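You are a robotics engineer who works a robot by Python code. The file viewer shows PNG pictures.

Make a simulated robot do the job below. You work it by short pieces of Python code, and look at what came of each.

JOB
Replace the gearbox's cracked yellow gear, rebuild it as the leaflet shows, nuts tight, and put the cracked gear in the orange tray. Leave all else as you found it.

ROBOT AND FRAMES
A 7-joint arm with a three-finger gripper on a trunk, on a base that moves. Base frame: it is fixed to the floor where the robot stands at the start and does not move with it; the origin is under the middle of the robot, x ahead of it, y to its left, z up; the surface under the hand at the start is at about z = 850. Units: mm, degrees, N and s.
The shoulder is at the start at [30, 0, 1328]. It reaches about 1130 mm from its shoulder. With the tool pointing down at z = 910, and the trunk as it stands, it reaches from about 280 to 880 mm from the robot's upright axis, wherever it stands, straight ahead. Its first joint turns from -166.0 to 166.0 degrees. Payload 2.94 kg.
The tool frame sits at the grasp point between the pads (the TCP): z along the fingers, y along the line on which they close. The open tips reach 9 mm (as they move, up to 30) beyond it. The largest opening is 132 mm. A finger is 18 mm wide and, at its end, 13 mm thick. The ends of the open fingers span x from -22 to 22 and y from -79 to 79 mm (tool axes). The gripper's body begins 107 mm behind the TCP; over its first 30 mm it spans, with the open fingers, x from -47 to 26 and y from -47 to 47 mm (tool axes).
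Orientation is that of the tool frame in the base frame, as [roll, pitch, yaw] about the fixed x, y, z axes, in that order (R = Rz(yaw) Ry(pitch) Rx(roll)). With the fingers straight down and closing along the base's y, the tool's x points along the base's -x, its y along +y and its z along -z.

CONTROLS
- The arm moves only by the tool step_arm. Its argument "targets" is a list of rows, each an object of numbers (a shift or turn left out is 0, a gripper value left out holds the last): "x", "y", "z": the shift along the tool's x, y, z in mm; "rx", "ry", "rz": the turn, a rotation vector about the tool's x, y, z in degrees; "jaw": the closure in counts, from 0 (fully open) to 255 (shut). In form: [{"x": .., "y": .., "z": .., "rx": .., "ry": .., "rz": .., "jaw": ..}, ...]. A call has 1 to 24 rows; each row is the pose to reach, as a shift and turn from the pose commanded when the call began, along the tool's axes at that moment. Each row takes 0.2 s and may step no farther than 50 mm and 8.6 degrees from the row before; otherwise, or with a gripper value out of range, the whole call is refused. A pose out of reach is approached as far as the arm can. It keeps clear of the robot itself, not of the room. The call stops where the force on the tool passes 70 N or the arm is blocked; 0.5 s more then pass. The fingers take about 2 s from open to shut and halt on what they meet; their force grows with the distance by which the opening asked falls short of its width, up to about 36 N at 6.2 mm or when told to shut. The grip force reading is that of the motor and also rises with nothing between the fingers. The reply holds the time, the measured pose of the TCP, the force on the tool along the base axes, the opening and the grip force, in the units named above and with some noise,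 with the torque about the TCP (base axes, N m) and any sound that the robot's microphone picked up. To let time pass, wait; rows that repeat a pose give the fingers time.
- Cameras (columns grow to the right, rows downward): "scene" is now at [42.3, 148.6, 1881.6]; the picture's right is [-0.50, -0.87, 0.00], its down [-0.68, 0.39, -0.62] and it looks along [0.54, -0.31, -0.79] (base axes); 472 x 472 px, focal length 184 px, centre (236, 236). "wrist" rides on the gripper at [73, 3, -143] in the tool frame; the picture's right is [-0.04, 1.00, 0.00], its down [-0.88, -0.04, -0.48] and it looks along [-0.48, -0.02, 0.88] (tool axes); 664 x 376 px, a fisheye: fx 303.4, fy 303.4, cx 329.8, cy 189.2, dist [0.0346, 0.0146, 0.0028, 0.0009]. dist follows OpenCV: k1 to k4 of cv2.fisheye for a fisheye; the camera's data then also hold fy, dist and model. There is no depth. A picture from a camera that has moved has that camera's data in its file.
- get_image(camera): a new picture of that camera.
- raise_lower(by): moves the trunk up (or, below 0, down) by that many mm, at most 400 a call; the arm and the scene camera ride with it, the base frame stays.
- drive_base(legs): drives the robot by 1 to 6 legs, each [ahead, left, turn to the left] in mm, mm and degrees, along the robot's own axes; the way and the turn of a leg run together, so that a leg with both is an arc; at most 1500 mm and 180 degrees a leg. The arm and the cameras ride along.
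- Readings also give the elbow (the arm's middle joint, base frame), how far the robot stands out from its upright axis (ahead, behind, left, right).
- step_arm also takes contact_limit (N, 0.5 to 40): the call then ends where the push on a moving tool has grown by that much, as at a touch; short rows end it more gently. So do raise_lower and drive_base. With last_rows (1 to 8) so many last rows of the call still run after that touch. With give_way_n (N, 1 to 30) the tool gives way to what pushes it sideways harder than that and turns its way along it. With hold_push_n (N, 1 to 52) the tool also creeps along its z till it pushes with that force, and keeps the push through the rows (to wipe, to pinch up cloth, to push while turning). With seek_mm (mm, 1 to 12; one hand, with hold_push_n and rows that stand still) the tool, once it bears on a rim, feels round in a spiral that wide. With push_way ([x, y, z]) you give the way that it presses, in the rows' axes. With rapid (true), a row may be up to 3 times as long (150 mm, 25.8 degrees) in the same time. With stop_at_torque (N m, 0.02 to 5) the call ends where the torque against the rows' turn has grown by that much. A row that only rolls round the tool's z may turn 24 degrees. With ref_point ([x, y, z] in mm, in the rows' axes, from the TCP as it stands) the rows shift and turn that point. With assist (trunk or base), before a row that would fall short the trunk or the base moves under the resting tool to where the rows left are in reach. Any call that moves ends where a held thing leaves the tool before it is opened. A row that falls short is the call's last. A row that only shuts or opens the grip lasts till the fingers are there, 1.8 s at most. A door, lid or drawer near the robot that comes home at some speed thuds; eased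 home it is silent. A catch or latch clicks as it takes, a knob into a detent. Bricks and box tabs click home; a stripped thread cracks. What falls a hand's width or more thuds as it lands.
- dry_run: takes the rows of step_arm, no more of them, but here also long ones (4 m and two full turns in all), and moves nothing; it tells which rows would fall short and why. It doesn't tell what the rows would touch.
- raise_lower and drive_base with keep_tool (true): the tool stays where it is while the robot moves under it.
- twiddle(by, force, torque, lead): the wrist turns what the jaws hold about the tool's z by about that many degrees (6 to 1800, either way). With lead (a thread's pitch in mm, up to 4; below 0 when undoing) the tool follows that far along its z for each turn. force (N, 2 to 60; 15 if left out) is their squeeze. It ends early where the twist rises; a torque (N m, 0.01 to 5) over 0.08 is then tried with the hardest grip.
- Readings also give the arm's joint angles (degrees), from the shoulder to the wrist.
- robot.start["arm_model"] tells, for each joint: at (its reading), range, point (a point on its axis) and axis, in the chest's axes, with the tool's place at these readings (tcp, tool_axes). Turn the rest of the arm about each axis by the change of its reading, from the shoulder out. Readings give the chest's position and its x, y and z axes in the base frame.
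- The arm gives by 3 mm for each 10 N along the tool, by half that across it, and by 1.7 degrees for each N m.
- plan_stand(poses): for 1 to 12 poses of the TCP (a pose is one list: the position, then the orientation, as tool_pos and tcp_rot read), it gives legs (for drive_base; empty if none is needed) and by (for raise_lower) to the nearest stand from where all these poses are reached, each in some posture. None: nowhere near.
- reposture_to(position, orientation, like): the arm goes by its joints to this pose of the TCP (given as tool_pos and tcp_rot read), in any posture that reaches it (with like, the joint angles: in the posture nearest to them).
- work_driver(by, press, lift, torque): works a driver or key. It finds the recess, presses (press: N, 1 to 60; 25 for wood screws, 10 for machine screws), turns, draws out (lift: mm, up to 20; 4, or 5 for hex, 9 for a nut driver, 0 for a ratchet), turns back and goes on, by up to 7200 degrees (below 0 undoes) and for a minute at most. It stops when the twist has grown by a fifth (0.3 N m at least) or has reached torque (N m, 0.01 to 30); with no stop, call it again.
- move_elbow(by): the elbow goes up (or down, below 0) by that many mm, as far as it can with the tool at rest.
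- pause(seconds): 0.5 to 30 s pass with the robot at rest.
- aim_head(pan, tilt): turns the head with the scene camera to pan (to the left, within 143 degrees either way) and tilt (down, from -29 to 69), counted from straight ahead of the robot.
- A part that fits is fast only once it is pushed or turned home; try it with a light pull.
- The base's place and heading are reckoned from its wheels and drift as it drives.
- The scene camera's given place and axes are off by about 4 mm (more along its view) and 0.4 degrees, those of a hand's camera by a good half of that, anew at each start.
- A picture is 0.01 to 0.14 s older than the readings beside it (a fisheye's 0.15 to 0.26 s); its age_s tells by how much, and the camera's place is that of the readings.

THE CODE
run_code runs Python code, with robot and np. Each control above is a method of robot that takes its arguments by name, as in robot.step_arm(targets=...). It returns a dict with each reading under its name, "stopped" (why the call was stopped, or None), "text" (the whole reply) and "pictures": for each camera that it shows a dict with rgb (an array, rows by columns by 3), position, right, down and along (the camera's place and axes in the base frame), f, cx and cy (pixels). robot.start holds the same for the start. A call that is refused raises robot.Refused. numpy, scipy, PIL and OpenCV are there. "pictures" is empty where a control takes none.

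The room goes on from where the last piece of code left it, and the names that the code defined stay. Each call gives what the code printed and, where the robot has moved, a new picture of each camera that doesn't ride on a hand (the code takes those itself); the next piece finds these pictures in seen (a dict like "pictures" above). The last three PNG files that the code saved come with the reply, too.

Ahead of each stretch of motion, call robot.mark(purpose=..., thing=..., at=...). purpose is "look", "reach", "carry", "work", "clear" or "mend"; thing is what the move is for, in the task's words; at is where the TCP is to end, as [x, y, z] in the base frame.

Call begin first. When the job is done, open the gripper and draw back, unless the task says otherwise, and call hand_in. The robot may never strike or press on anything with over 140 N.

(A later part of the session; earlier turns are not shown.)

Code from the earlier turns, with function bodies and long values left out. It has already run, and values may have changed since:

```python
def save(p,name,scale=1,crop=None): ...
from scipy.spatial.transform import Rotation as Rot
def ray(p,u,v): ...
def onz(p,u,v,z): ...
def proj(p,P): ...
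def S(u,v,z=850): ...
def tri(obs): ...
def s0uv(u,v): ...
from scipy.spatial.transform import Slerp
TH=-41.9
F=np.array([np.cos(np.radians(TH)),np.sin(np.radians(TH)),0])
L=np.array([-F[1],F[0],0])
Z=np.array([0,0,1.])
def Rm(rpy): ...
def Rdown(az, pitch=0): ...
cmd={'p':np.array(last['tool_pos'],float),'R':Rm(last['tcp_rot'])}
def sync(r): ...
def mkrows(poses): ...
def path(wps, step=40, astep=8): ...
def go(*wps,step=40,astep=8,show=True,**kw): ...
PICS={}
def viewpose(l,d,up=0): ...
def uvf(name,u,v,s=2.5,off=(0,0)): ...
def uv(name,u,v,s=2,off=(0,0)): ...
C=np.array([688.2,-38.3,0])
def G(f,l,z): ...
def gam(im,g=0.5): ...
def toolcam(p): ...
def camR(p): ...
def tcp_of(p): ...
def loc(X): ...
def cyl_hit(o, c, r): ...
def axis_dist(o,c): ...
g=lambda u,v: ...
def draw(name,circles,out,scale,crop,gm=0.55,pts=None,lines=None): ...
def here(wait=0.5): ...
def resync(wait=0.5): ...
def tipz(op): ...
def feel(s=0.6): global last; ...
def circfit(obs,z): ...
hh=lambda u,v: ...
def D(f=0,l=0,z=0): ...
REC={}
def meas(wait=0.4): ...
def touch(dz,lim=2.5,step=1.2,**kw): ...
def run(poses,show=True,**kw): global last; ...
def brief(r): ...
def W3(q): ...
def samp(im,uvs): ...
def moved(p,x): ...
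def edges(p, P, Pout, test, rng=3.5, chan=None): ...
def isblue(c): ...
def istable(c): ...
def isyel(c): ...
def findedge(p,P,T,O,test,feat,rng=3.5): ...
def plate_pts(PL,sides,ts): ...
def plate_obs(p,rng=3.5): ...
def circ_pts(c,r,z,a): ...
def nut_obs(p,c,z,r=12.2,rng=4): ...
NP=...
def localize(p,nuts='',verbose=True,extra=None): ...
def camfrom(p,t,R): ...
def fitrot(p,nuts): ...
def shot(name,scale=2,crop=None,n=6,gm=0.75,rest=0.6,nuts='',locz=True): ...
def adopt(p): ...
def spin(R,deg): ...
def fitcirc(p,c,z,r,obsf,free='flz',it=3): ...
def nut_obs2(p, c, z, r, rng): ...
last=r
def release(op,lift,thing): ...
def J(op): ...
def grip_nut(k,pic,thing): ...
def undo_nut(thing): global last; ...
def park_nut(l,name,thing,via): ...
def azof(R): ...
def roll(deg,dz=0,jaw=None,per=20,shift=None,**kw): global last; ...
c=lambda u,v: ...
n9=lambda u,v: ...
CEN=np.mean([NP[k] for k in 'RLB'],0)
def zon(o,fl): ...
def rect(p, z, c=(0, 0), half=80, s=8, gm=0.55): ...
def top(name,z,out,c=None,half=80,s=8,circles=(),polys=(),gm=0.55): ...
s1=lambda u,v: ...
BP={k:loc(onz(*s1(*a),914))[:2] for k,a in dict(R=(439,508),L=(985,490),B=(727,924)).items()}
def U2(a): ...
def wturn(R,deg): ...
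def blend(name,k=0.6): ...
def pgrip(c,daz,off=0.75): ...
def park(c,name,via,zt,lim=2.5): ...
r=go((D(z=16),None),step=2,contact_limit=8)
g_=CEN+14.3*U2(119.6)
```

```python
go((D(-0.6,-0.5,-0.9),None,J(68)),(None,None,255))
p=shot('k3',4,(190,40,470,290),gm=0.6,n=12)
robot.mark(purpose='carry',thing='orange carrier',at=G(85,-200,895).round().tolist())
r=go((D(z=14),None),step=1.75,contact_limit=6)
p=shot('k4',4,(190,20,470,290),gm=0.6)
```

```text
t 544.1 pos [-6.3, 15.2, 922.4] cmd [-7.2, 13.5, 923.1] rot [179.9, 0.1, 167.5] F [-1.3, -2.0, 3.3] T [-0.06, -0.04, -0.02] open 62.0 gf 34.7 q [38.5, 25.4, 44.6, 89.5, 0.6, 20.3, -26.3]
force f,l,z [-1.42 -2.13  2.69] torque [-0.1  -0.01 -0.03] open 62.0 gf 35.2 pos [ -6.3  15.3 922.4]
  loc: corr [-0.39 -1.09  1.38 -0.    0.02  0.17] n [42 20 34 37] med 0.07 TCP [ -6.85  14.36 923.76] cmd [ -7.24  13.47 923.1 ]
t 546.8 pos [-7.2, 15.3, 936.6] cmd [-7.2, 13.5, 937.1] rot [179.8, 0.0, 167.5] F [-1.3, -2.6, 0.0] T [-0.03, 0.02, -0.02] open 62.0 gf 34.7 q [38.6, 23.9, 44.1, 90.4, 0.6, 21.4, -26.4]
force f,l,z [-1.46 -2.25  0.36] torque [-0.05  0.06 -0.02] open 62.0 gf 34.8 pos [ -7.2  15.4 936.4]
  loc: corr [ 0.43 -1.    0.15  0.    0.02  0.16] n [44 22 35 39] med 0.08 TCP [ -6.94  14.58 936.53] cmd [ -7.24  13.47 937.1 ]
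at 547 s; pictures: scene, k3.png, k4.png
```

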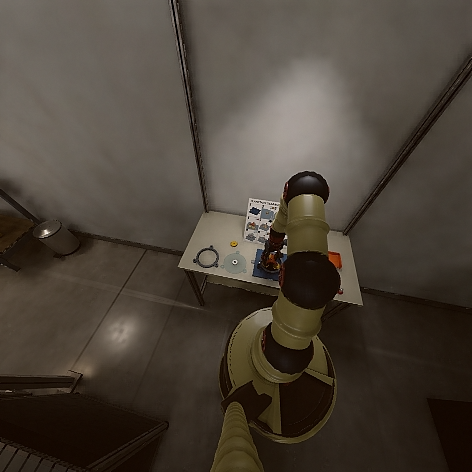

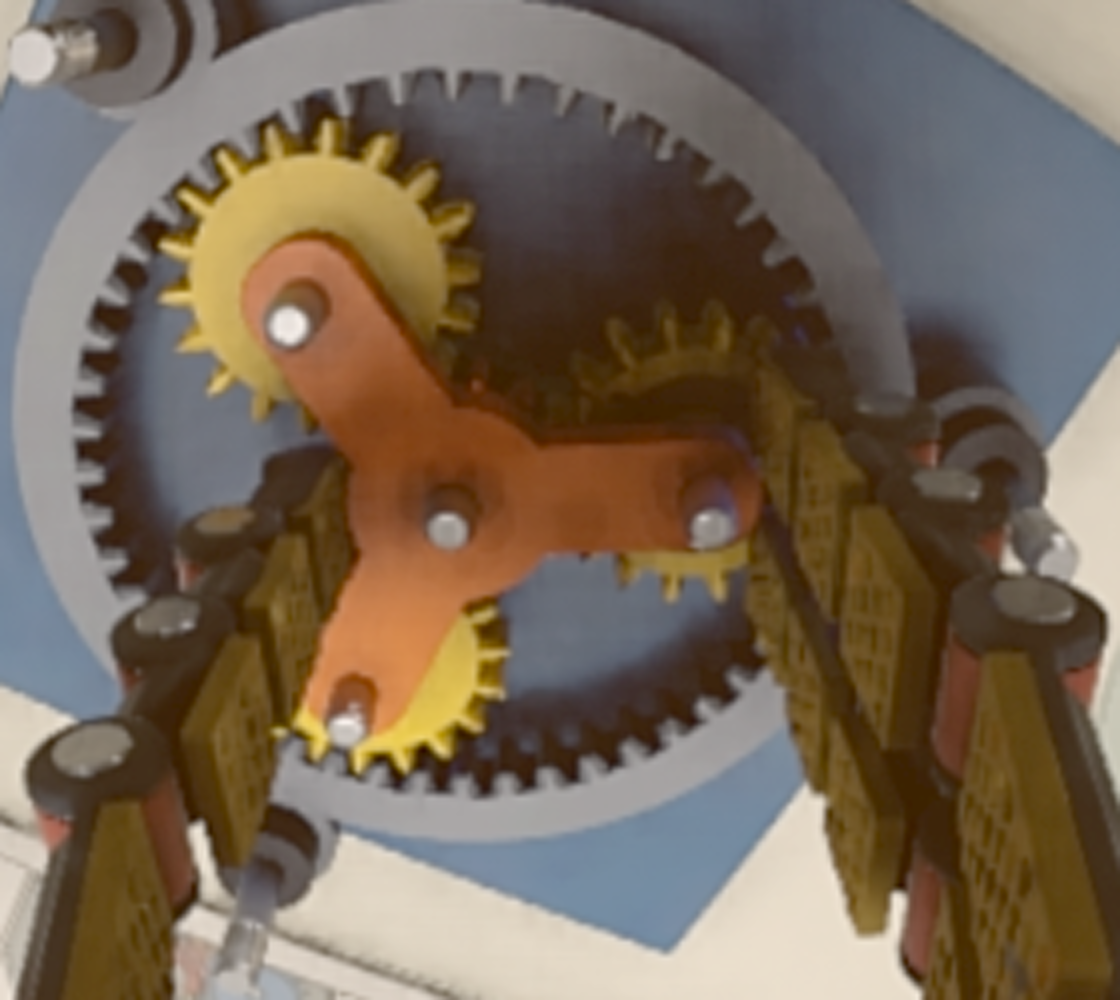

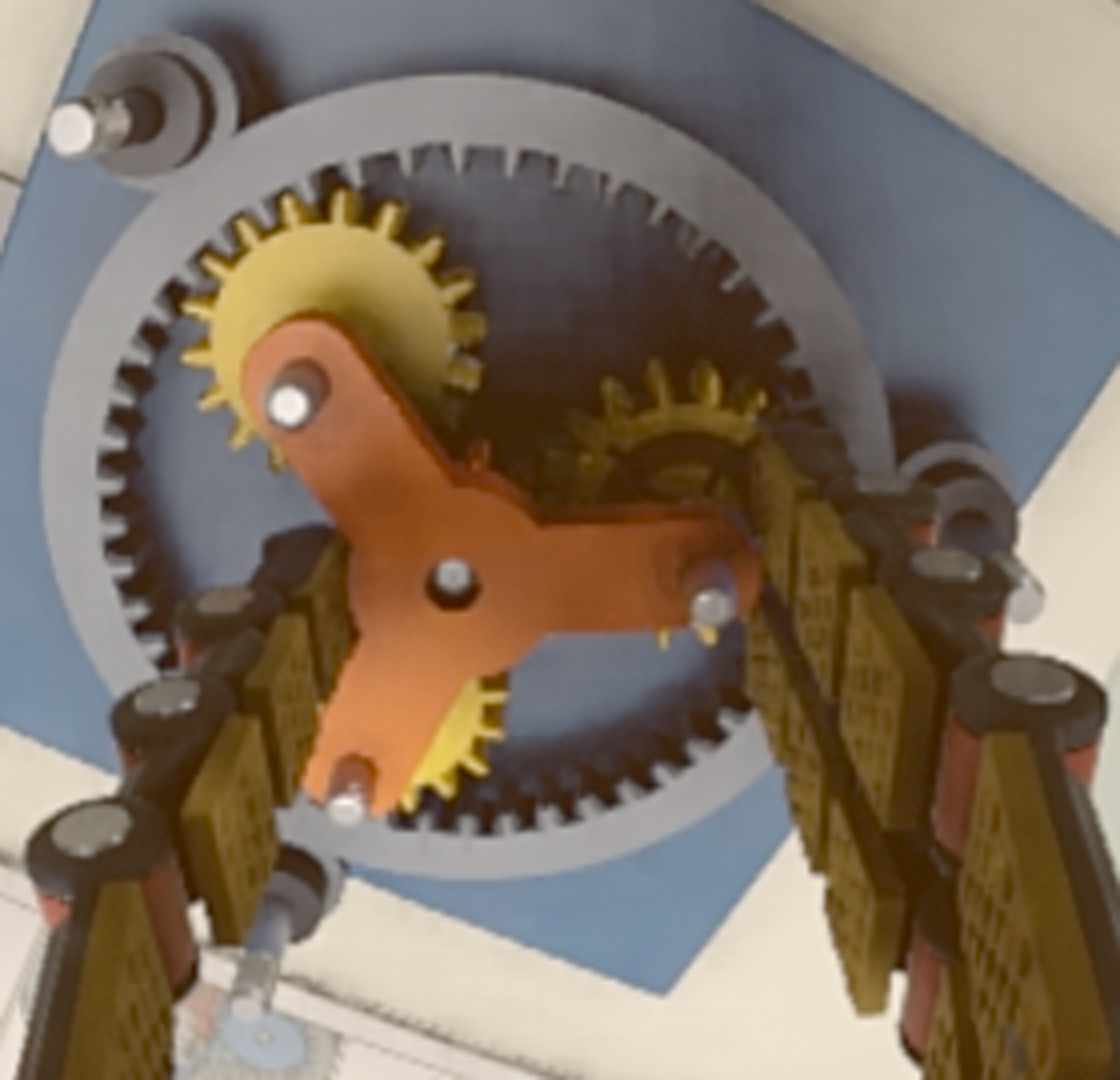

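```python
REC['carrier_grip']=PICS['k3']
r=go((D(-0.3,-0.6,3),None),(D(-0.3,-0.6,23),None),step=3,contact_limit=6)
p=shot('k5',4,(190,20,470,290),gm=0.6)
assert not r['stopped'] and 59<last['opening']<64
g_=np.array([78,-205])+14.3*U2(119.6)
park(g_,'carrier_table',[(D(z=28),None,None,14),(G(30,-90,992),None),(G(g_[0]-3,g_[1]+10,965),None)],895)
p=shot('k6',2,locz=False)
```

```text
t 549.7 pos [-7.6, 13.7, 960.1] cmd [-7.5, 12.9, 960.1] rot [179.8, 0.1, 167.6] F [-0.6, 0.5, 0.3] T [-0.0, -0.03, 0.02] open 62.0 gf 34.4 q [38.7, 21.2, 43.4, 92.1, 0.7, 23.1, -26.7]
force f,l,z [ 0.04 -0.02 -0.34] torque [0.01 0.01 0.01] open 62.0 gf 34.6 pos [ -7.3  13.6 960. ]
  loc: corr [-0.01 -0.33  0.07 -0.01 -0.01  0.1 ] n [40 21 35 43] med 0.08 TCP [ -7.3   13.43 960.09] cmd [ -7.54  12.87 960.1 ]
t 555.3 pos [71.7, -189.8, 893.1] cmd [70.9, -192.6, 893.1] rot [179.8, 0.1, 167.6] F [-0.8, -0.8, 0.4] T [-0.02, -0.03, 0.02] open 62.0 gf 35.1 q [58.8, 39.5, 38.0, 73.7, 0.6, 28.6, -46.6]
  >> stopped in row 8: the force on the tool changed by as much as was asked; the commanded pose now lies on the row's line, as far along as the tool got
force f,l,z [ 0.31  0.09 -0.14] torque [-0.   -0.01 -0.01] open 62.0 gf 34.2 pos [  71.5 -189.8  893.1]
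at 556 s; pictures: scene, k5.png, k6.png
```

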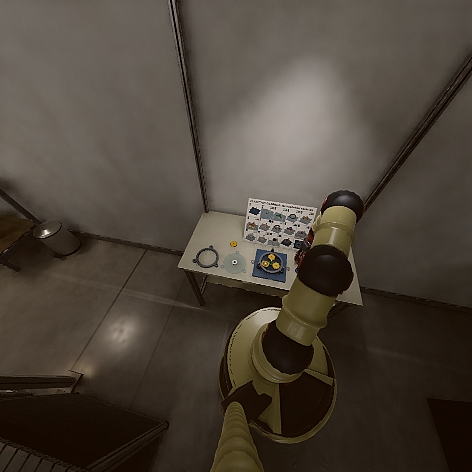

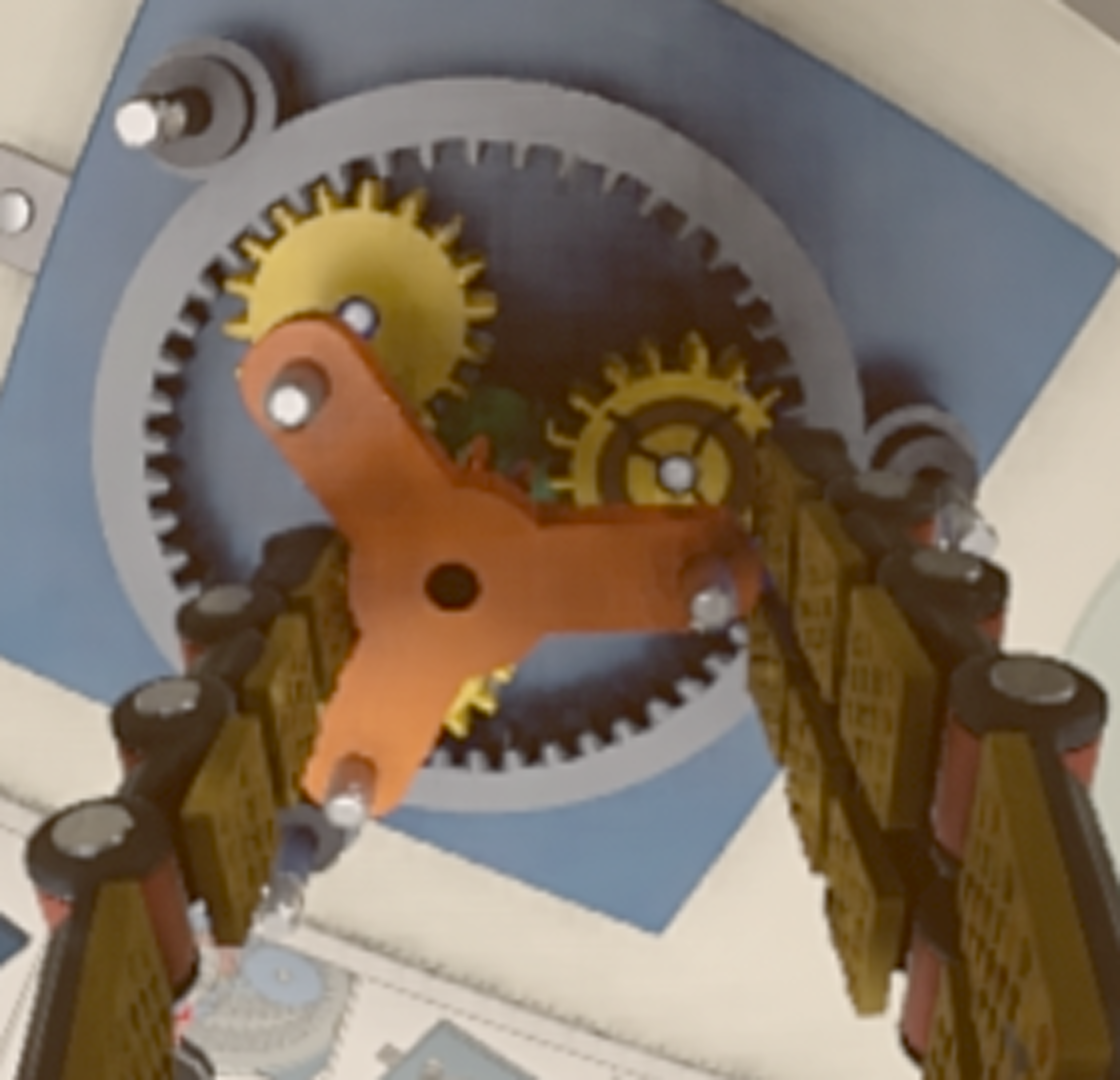

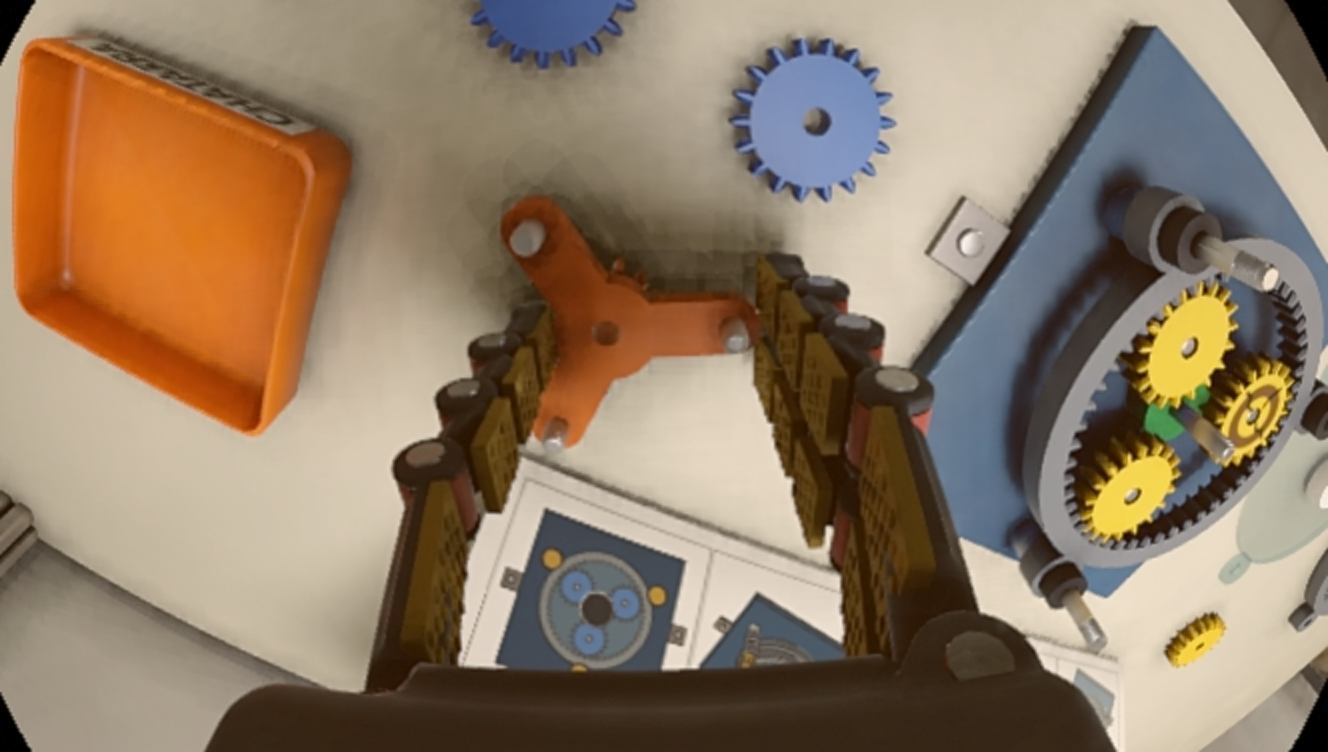

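```python
k5=lambda u,v: uv('k5',u,v,4,(190,20)); k6=lambda u,v: uv('k6',u,v)
for z in (891,893): print(z,loc(onz(*k5(678,473),z)).round(1),loc(onz(*k5(358,318),z)).round(1))
YL=CEN+37*U2(119.7)
def fingerpts(w):
    t=tipz(w); P=[]
    for s,xs in ((-1,[(-9,9)]),(1,[(-22,-4),(4,22)])):
        for x0,x1 in xs:
            X=np.linspace(x0,x1,13)
            P+=[[x,s*(w/2+y),t-z] for x in X for y in np.linspace(0,13,8) for z in np.linspace(0,30,21)]
            P+=[[x,s*(w/2+12+9*np.cos(a)),t-27+9*np.sin(a)] for x in X for a in np.linspace(0,2*np.pi,24)]
            P+=[[x,s*(w/2+16+10*np.cos(a)),t-52+10*np.sin(a)] for x in X for a in np.linspace(0,2*np.pi,24)]
    return np.array(P)
def cyl_d(P,c,r,ztop): 
    a=np.linalg.norm(P[:,:2]-c,axis=1)-r; b=P[:,2]-ztop
    return np.where((a>0)&(b>0),np.hypot(a,b),np.maximum(a,b)).min()
def clear(tcp,R,w,YT=892.7,RT=893.7):
    Pw=tcp+fingerpts(w)@R.T; d=Pw-C; P=np.c_[d@F,d@L,Pw[:,2]]
    a=57-np.linalg.norm(P[:,:2]-CEN,axis=1); b=P[:,2]-RT
    out=dict(ring=np.where((a>0)&(b>0),np.hypot(a,b),np.maximum(a,b)).min())
    for k,an in (('yB',-.3),('yL',119.7),('yR',239.7)): out[k]=cyl_d(P,CEN+37*U2(an),24.3,YT)
    out['axle']=cyl_d(P,CEN,3,912.5); out['stud']=min(min(cyl_d(P,NP[k],3.6,929.5),cyl_d(P,NP[k],9.5,902)) for k in 'RLB')
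    out['green']=cyl_d(P,CEN,17,881)
    return {k:round(float(v),1) for k,v in out.items()}
def ypose(al,rad,dep,w=53,tan=0):
    R=Rdown(TH+119.7-180,-al); c=CEN+rad*U2(119.7)+tan*U2(29.7)
    return G(c[0],c[1],892.7-dep)-R@np.array([-9,0,tipz(w)]),R
for al in (35,40,45):
    for rad,dep in ((32,5),(32,6),(32,7),(30.5,7),(30.5,8)):
        print(al,rad,dep,'tooth depth',round(dep-(32.8-rad)*np.tan(np.radians(al)),1),clear(*ypose(al,rad,dep),53))
t,R=ypose(42,31.5,6.5)
print(loc(t))
print(robot.dry_run(targets=mkrows(path([(D(z=40),None),(G(30,-80,990),Rdown(TH-20,-15)),(t+70*Z,R),(t,R)],step=60,astep=12)))['text'])
```

```text
891 [-18.2  33.9 891. ] [-18.4 -30.5 891. ]
893 [-18.8  33.4 893. ] [-19.  -30.5 893. ]
35 32 5 tooth depth 4.4 {'ring': 0.4, 'yB': 5.6, 'yL': 2.2, 'yR': 18.6, 'axle': 23.8, 'stud': 26.8, 'green': 15.5}
35 32 6 tooth depth 5.4 {'ring': -0.1, 'yB': 5.0, 'yL': 2.2, 'yR': 18.0, 'axle': 23.8, 'stud': 26.7, 'green': 15.1}
35 32 7 tooth depth 6.4 {'ring': -0.5, 'yB': 4.5, 'yL': 2.2, 'yR': 17.4, 'axle': 23.8, 'stud': 26.6, 'green': 14.8}
35 30.5 7 tooth depth 5.4 {'ring': -0.3, 'yB': 3.2, 'yL': 2.2, 'yR': 16.2, 'axle': 23.6, 'stud': 27.7, 'green': 14.1}
35 30.5 8 tooth depth 6.4 {'ring': -0.7, 'yB': 2.7, 'yL': 2.2, 'yR': 15.6, 'axle': 23.6, 'stud': 27.7, 'green': 13.8}
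40 32 5 tooth depth 4.3 {'ring': 1.1, 'yB': 3.9, 'yL': 2.2, 'yR': 16.9, 'axle': 23.6, 'stud': 28.3, 'green': 15.0}
40 32 6 tooth depth 5.3 {'ring': 0.7, 'yB': 3.2, 'yL': 2.2, 'yR': 16.2, 'axle': 23.6, 'stud': 28.1, 'green': 14.6}
40 32 7 tooth depth 6.3 {'ring': -0.1, 'yB': 2.6, 'yL': 2.2, 'yR': 15.6, 'axle': 23.6, 'stud': 28.0, 'green': 14.2}
40 30.5 7 tooth depth 5.1 {'ring': 0.6, 'yB': 1.4, 'yL': 2.2, 'yR': 14.4, 'axle': 23.5, 'stud': 28.3, 'green': 13.6}
40 30.5 8 tooth depth 6.1 {'ring': 0.2, 'yB': 0.9, 'yL': 2.2, 'yR': 13.8, 'axle': 23.5, 'stud': 28.1, 'green': 13.2}
45 32 5 tooth depth 4.2 {'ring': 1.9, 'yB': 2.0, 'yL': 2.2, 'yR': 15.0, 'axle': 23.5, 'stud': 26.8, 'green': 14.4}
45 32 6 tooth depth 5.2 {'ring': 1.3, 'yB': 1.3, 'yL': 2.2, 'yR': 14.3, 'axle': 23.5, 'stud': 26.2, 'green': 14.0}
45 32 7 tooth depth 6.2 {'ring': 0.7, 'yB': 0.6, 'yL': 2.2, 'yR': 13.6, 'axle': 23.5, 'stud': 25.7, 'green': 13.6}
45 30.5 7 tooth depth 4.7 {'ring': 1.6, 'yB': -0.3, 'yL': 2.2, 'yR': 12.5, 'axle': 23.5, 'stud': 24.7, 'green': 13.0}
45 30.5 8 tooth depth 5.7 {'ring': 0.9, 'yB': -0.6, 'yL': 2.2, 'yR': 11.8, 'axle': 23.5, 'stud': 24.2, 'green': 12.7}
[ -9.06692477  18.18415467 913.35028123]
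every row is in reach
at 556 s; pictures: scene
```

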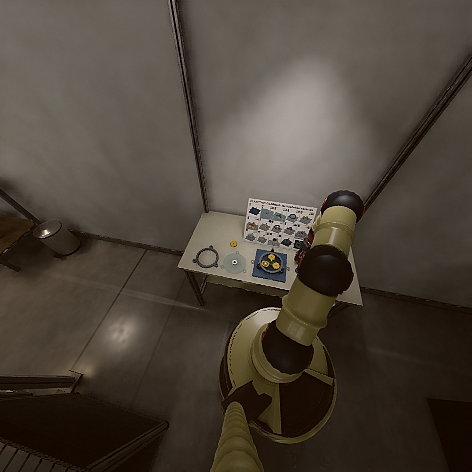

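```python
release(70,36,'orange carrier')
tY,RY=ypose(44,32,6.5)
robot.mark(purpose='reach',thing='cracked yellow gear',at=tY.round().tolist())
sl=Slerp([0,1],Rot.from_matrix([cmd['R'],RY]))
go((G(60,-160,965),sl(0.2).as_matrix(),J(53)),(G(25,-70,990),sl(0.6).as_matrix()),(tY+58*Z,RY),(tY+34*Z,None,None,12),(tY+22*Z,None,None,4))
p=shot('y1',2,n=12)
top('y1',892.7,'d.png',half=80,s=8,circles=[(CEN,57),(YL,24.3),(YL,3)]);
```

```text
t 561.6 pos [-9.1, 20.7, 936.9] cmd [-8.8, 17.8, 934.9] rot [179.8, -44.0, 78.0] F [0.3, -0.7, -0.1] T [-0.01, 0.04, -0.03] open 53.7 gf 0.0 q [54.0, 45.3, 33.3, 75.6, 36.0, 63.1, 21.0]
force f,l,z [0.19 0.07 0.3 ] torque [-0.02  0.01  0.02] open 53.7 gf 0.0 pos [ -9.1  20.7 937. ]
  loc: corr [ 0.97 -0.75  0.64 -0.01 -0.03 -0.18] n [17 63 41  9] med 0.06 TCP [ -7.97  20.03 937.64] cmd [ -8.85  17.8  934.9 ]
at 562 s; pictures: scene, y1.png, d.png
```

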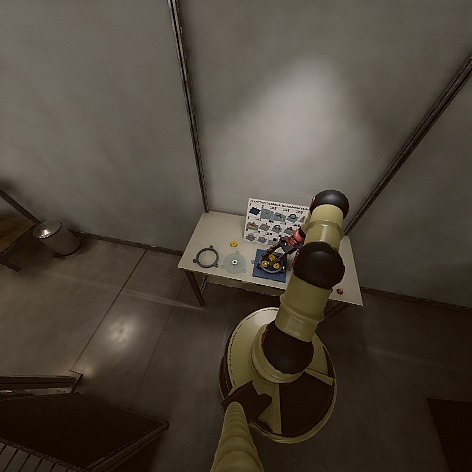

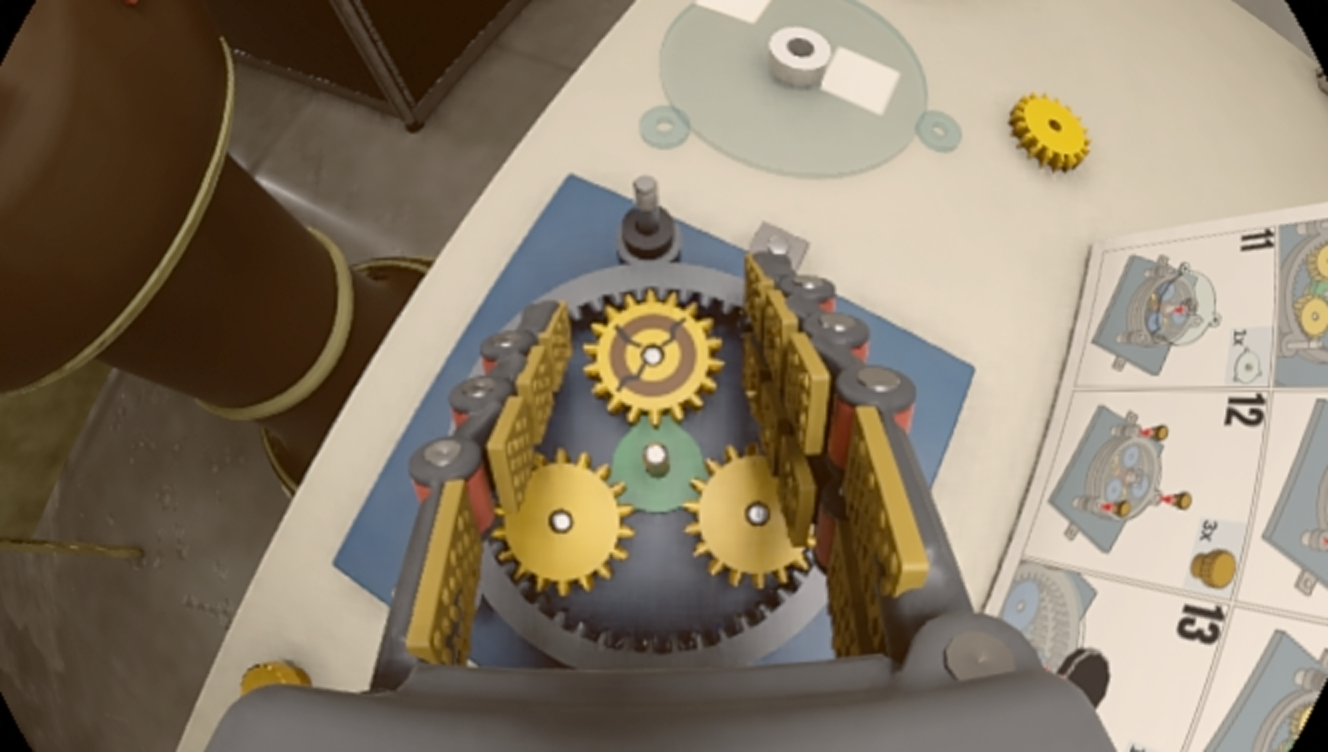

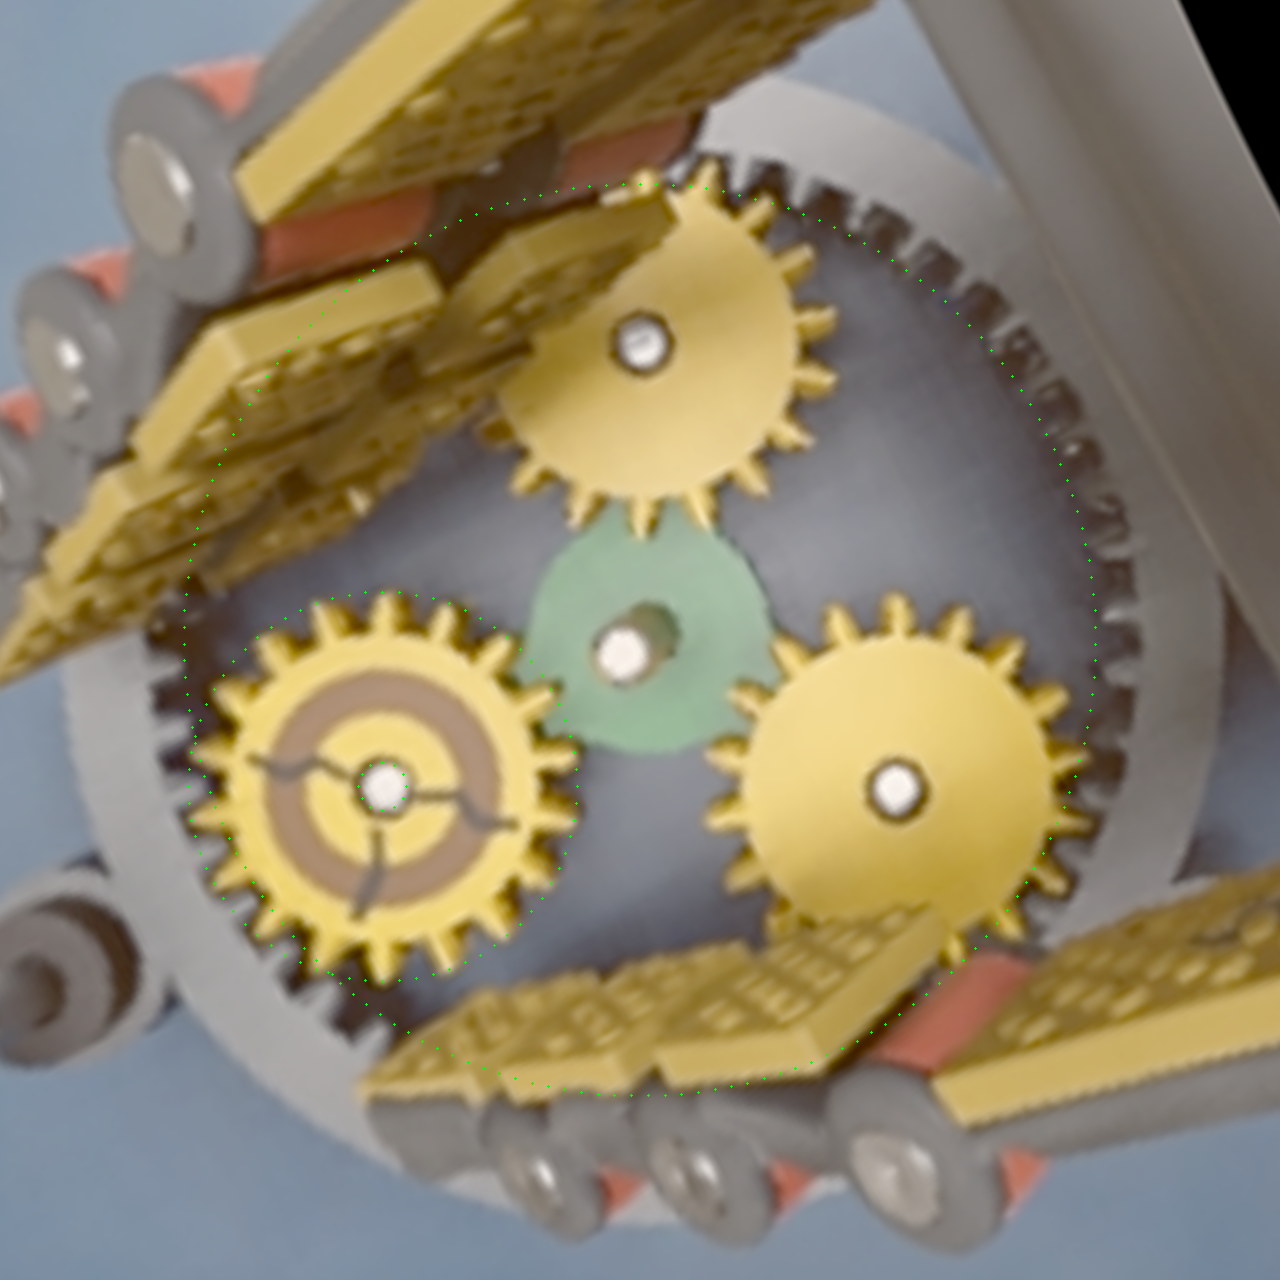

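```python
blend('y1',0.85)
go((tY+16*Z,None,None,4),(tY+10*Z,None,None,2),contact_limit=4)
p=shot('y2',4,(190,60,470,300),gm=0.8)
print('err',(loc(p['tcp'])-loc(tY)).round(2),clear(p['tcp']-Z*(p['tcp'][2]-tY[2]),p['R'],last['opening']))
```

```text
t 563.9 pos [-10.1, 17.8, 922.9] cmd [-8.8, 17.8, 922.9] rot [179.8, -44.0, 78.0] F [0.5, -0.5, -0.1] T [-0.01, 0.0, -0.01] open 53.7 gf 0.1 q [54.3, 46.8, 33.5, 74.7, 36.0, 62.6, 20.4]
force f,l,z [ 0.04 -0.13  0.12] torque [ 0.03 -0.01  0.01] open 53.7 gf 0.0 pos [ -9.5  16.2 923.5]
  loc: corr [ 0.21  0.61  0.24  0.02 -0.08 -0.18] n [21 63 46  9] med 0.08 TCP [ -9.01  17.09 923.77] cmd [ -8.85  17.8  922.9 ]
err [-0.16 -0.71 10.86] {'ring': 0.8, 'yB': 1.0, 'yL': 2.3, 'yR': 13.9, 'axle': 23.4, 'stud': 26.5, 'green': 13.7}
at 564 s; pictures: scene, y2.png
```

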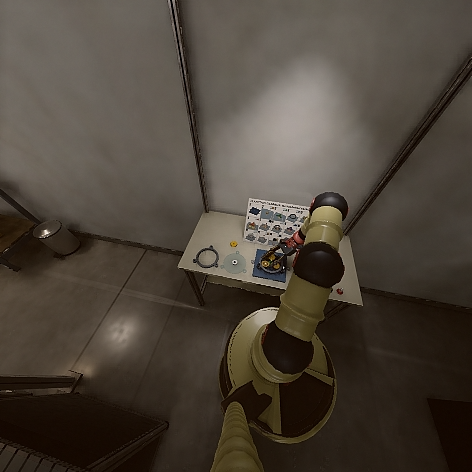

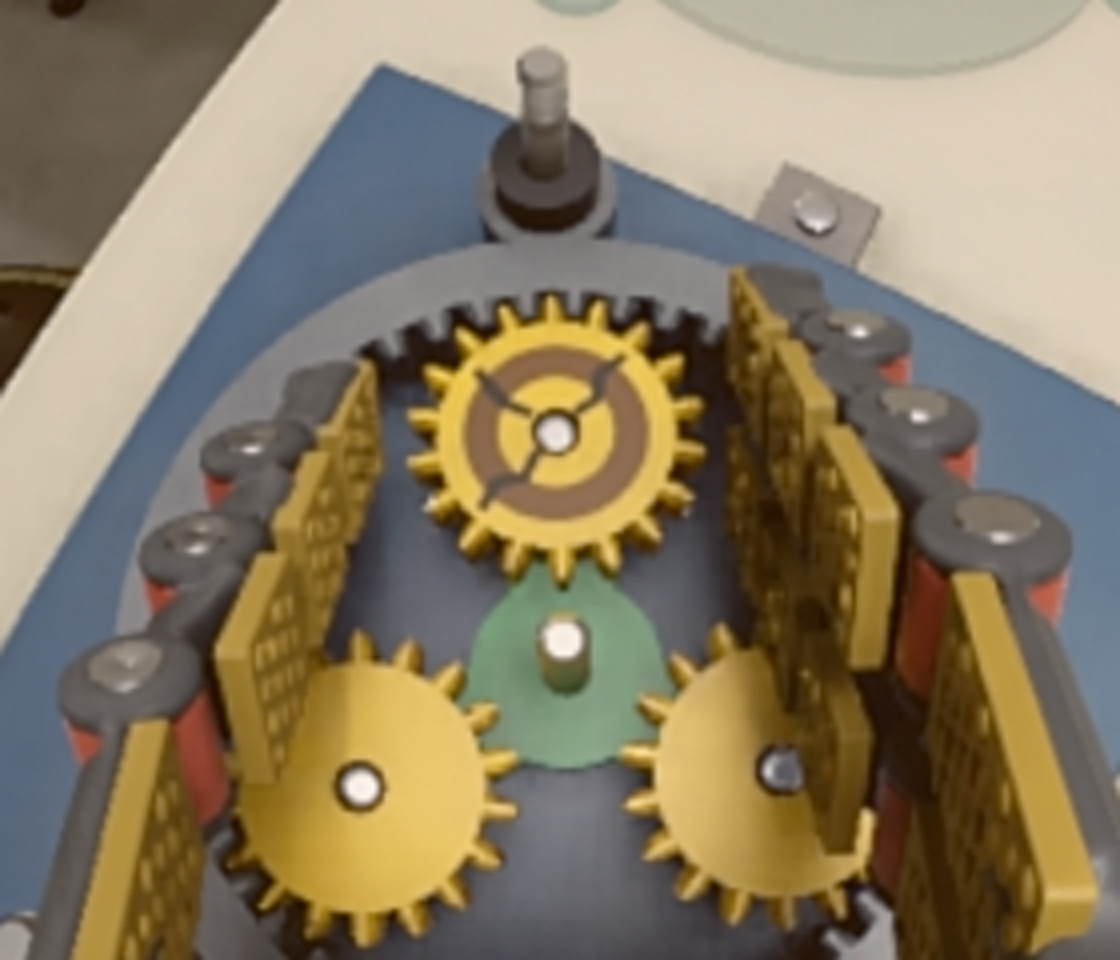

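```python
go((D(0.1,0.5,-12.5),None),step=1.0,contact_limit=2.5)
p=shot('y3',4,(190,60,470,300),gm=0.8)
print('err',(loc(p['tcp'])-loc(tY)).round(2),clear(p['tcp'],p['R'],last['opening']))
```

```text
t 567.4 pos [-9.6, 17.0, 910.8] cmd [-8.7, 18.3, 910.4] rot [179.8, -44.0, 78.0] F [0.5, -0.4, -0.1] T [0.04, -0.0, 0.03] open 53.7 gf 0.0 q [54.3, 48.5, 33.5, 73.5, 36.2, 62.2, 20.1]
force f,l,z [0.05 0.32 0.17] torque [ 0.02  0.01 -0.01] open 53.7 gf 0.1 pos [ -9.5  17.  910.9]
  loc: corr [ 0.74  0.32  0.37 -0.01 -0.11 -0.18] n [23 63 46  9] med 0.08 TCP [ -8.4   17.59 911.28] cmd [ -8.75  18.3  910.4 ]
err [ 0.45 -0.21 -1.62] {'ring': 0.1, 'yB': 0.1, 'yL': 2.1, 'yR': 12.9, 'axle': 24.2, 'stud': 25.4, 'green': 13.8}
at 568 s; pictures: scene, y3.png
```

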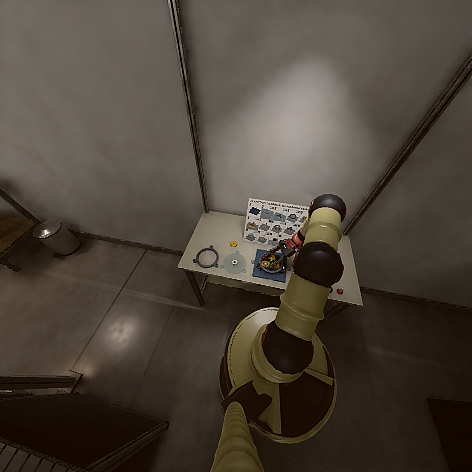

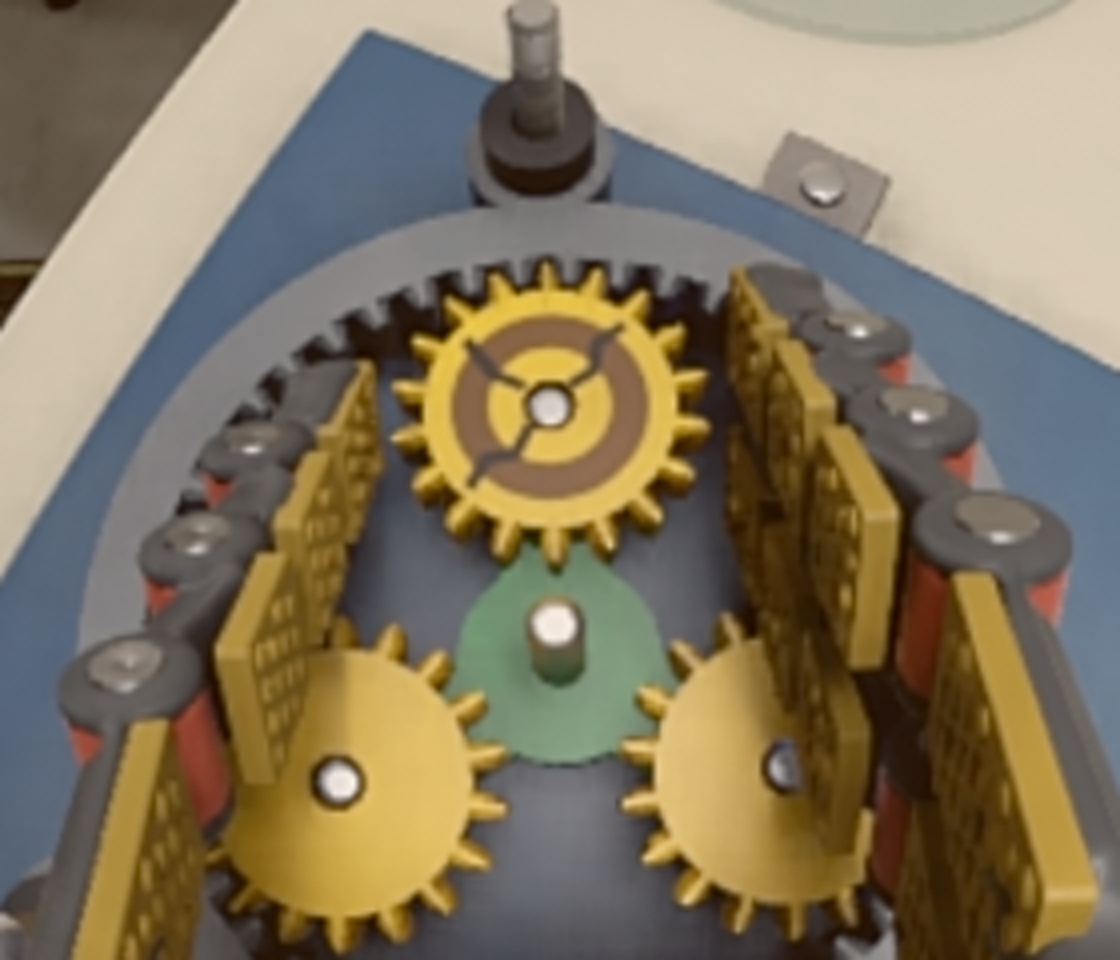

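```python
go((None,None,255))
feel()
robot.mark(purpose='carry',thing='cracked yellow gear',at=G(116,-366,905).round().tolist())
r=go((D(z=8),None),step=1.3,contact_limit=6)
p=shot('y4',4,(190,60,470,300),gm=0.8)
```

```text
t 569.2 pos [-9.7, 17.4, 910.5] cmd [-8.7, 18.3, 910.4] rot [180.0, -44.1, 77.7] F [0.5, -0.6, 0.0] T [0.01, -0.01, 0.01] open 47.8 gf 35.0 q [54.2, 48.6, 33.4, 73.3, 36.1, 62.4, 20.3]
  >> mean force: [0.04, 0.06, 0.02]
force f,l,z [0.26 0.09 0.08] torque [ 0.01  0.01 -0.01] open 47.8 gf 34.7 pos [ -9.7  17.4 910.5]
t 571.7 pos [-8.2, 17.8, 919.0] cmd [-8.7, 18.3, 918.4] rot [180.0, -44.1, 77.7] F [0.4, 0.2, -0.1] T [0.01, 0.01, -0.05] open 47.8 gf 34.8 q [54.2, 47.7, 33.3, 73.9, 35.9, 62.9, 20.6]
force f,l,z [ 0.02  0.22 -0.36] torque [0.   0.03 0.  ] open 47.8 gf 34.7 pos [ -9.2  19.  918. ]
  loc: corr [ 0.66 -1.23  1.83  0.02 -0.09  0.  ] n [23 63 46 10] med 0.08 TCP [ -8.44  17.95 919.85] cmd [ -8.75  18.3  918.4 ]
at 572 s; pictures: scene, y4.png
```

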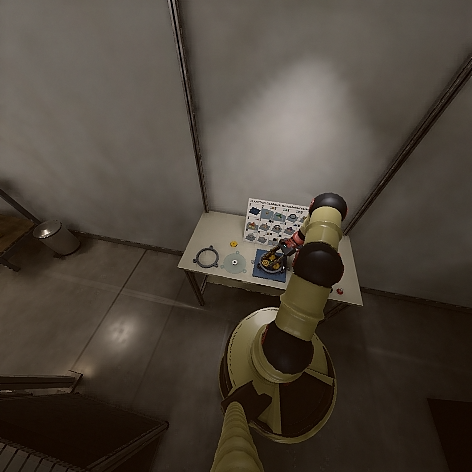

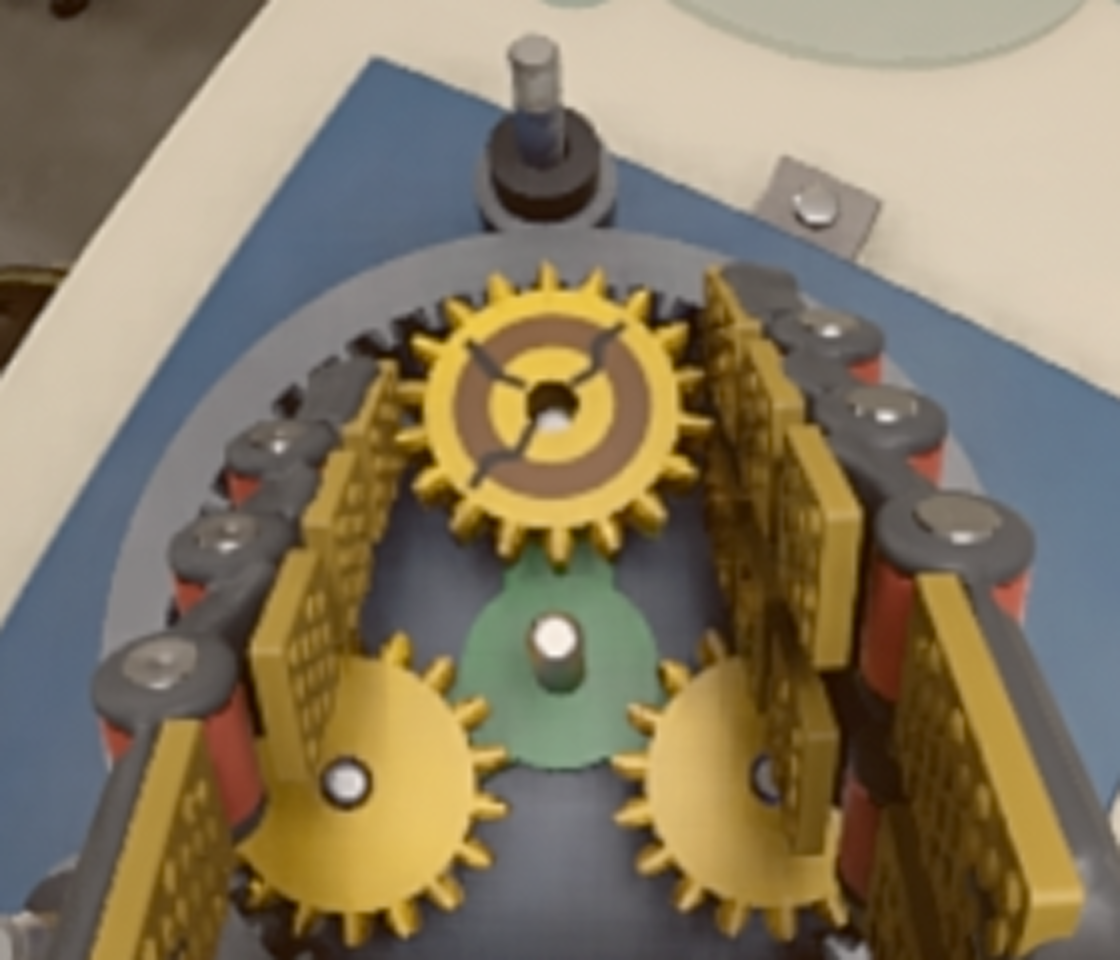

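```python
r=go((D(z=8),None),step=2,contact_limit=6)
gear_t=PICS['y3']['R'].T@(G(*YL,887)-PICS['y3']['tcp']); gear_n=PICS['y3']['R'].T@Z; print(gear_t,gear_n)
# tray rim corners
print(loc(tri([uv('k6',258,433),uv('b10',214,560),uv('n10',183,434)])[0]).round(), loc(tri([uv('k6',318,148),uv('b10',228,362),uv('n10',112,265)])[0]).round())
for z in (875,885): print([loc(onz(*uv('k6',u,v),z)).round() for u,v in [(258,433),(318,148),(30,42),(18,305)]])
```

```text
t 573.6 pos [-9.7, 17.9, 926.1] cmd [-8.7, 18.3, 926.4] rot [180.0, -44.1, 77.7] F [0.5, -0.9, 0.3] T [-0.03, 0.0, 0.02] open 47.8 gf 34.8 q [54.3, 46.7, 33.3, 74.6, 35.8, 63.1, 20.8]
[-3.43437956 -0.43080779 30.43988053] [ 0.69485061  0.00435651 -0.71914091]
[ 175. -306.  869.] [  60. -301.  875.]
[array([ 170., -303.,  875.]), array([  61., -301.,  875.]), array([  65., -426.,  875.]), array([ 171., -430.,  875.])]
[array([ 160., -298.,  885.]), array([  58., -296.,  885.]), array([  61., -413.,  885.]), array([ 160., -417.,  885.])]
at 574 s; pictures: scene
```

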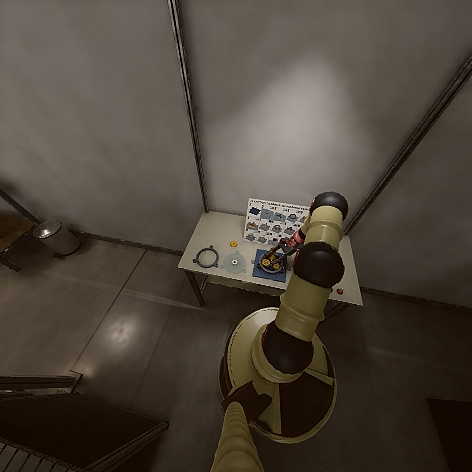

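```python
Rt=Rdown(TH-62,-28)
def at_gear(f,l,z,R): return G(f,l,z)-R@gear_t
Rm_=Rdown(TH-61,-36)
ps=path([(D(z=48),None,None,24),(at_gear(30,-100,965,Rm_),Rm_),(at_gear(105,-330,935,Rt),Rt),(at_gear(114,-362,905,Rt),None),(at_gear(114,-362,873,Rt),None,None,16)],step=40)
print(robot.dry_run(targets=mkrows(ps))['text'])
run(ps)
touch(16,lim=2)
p=shot('y5',2,locz=False)
```

```text
every row is in reach
t 578.0 pos [121.2, -370.9, 901.6] cmd [119.7, -371.7, 901.5] rot [179.8, -27.8, 76.0] F [0.3, -0.5, -0.3] T [0.01, -0.04, 0.03] open 47.8 gf 34.5 q [76.1, 83.1, 6.9, 29.5, 13.1, 85.1, 24.3]
t 580.0 pos [120.8, -371.8, 894.7] cmd [119.7, -371.7, 894.7] rot [179.9, -28.0, 76.0] F [1.2, 0.1, 0.8] T [0.06, 0.01, 0.01] open 47.8 gf 34.4 q [76.2, 84.6, 6.3, 28.5, 13.0, 85.5, 24.2]
  >> stopped in row 8: the force on the tool changed by as much as was asked; the commanded pose now lies on the row's line, as far along as the tool got
force f,l,z [ 0.09 -0.15  0.88] torque [ 0.    0.03 -0.03] open 47.8 gf 34.3 pos [ 120.8 -371.8  894.7]
at 581 s; pictures: scene, y5.png
```

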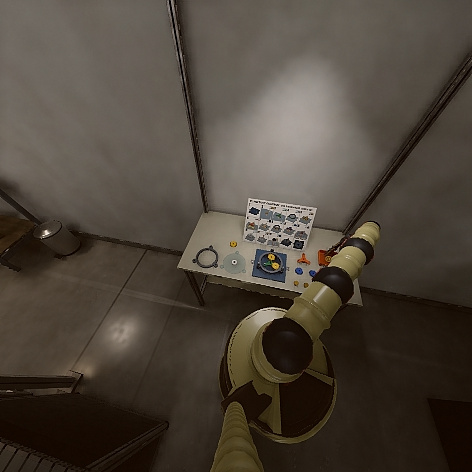

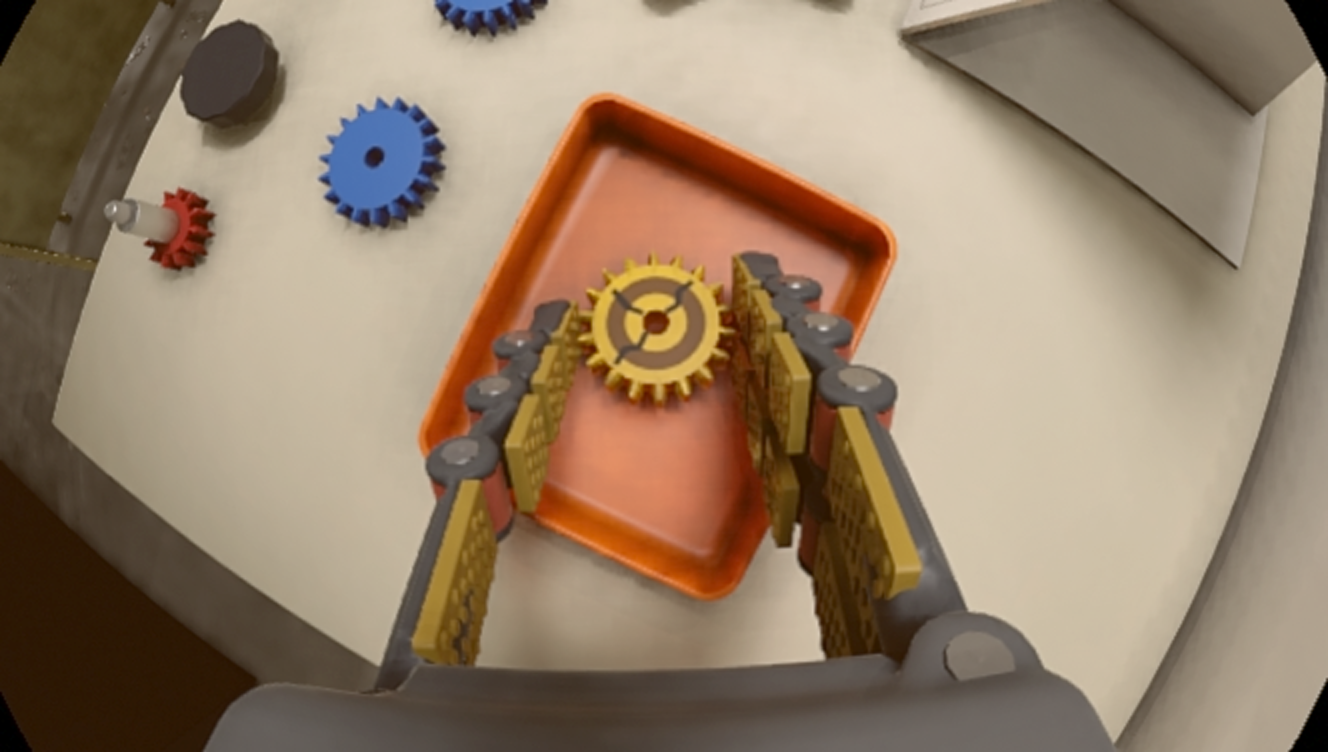

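```python
release(58,45,'cracked yellow gear')
p=shot('y6',2,locz=False,rest=0.5)
SP=np.array([110.,261.])
robot.mark(purpose='reach',thing='spare yellow gear',at=G(*SP,887).round().tolist())
go((G(90,-290,980),Rdown(TH-58,-18)),(G(50,-60,1000),Rdown(TH-52,-4)),(G(70,150,990),Rdown(TH-50)),(G(SP[0]-2,SP[1]-10,935),None),(G(*SP,925),None,None,7),(G(*SP,908),None,None,6),step=45)
p=shot('z1',2,n=12,locz=False)
top('z1',862.5,'d.png',c=SP,half=40,s=14,gm=0.9,circles=[(SP,24.3),(SP,3.5)]);
```

```text
force f,l,z [-0.09 -0.16 -0.1 ] torque [-0.04 -0.03  0.01] open 58.4 gf 0.0 pos [ 119.7 -369.8  938.3]
t 588.2 pos [109.9, 259.2, 908.1] cmd [110.0, 261.0, 908.0] rot [179.8, -0.1, 88.0] F [-0.7, -0.1, 0.7] T [0.02, 0.04, -0.01] open 59.0 gf 0.0 q [18.3, 47.3, 30.4, 65.0, 0.2, 36.8, 73.8]
force f,l,z [-0.11 -0.5  -0.3 ] torque [-0.01 -0.02  0.05] open 58.4 gf 0.0 pos [109.8 259.2 908.1]
at 589 s; pictures: scene, y6.png, z1.png, d.png
```

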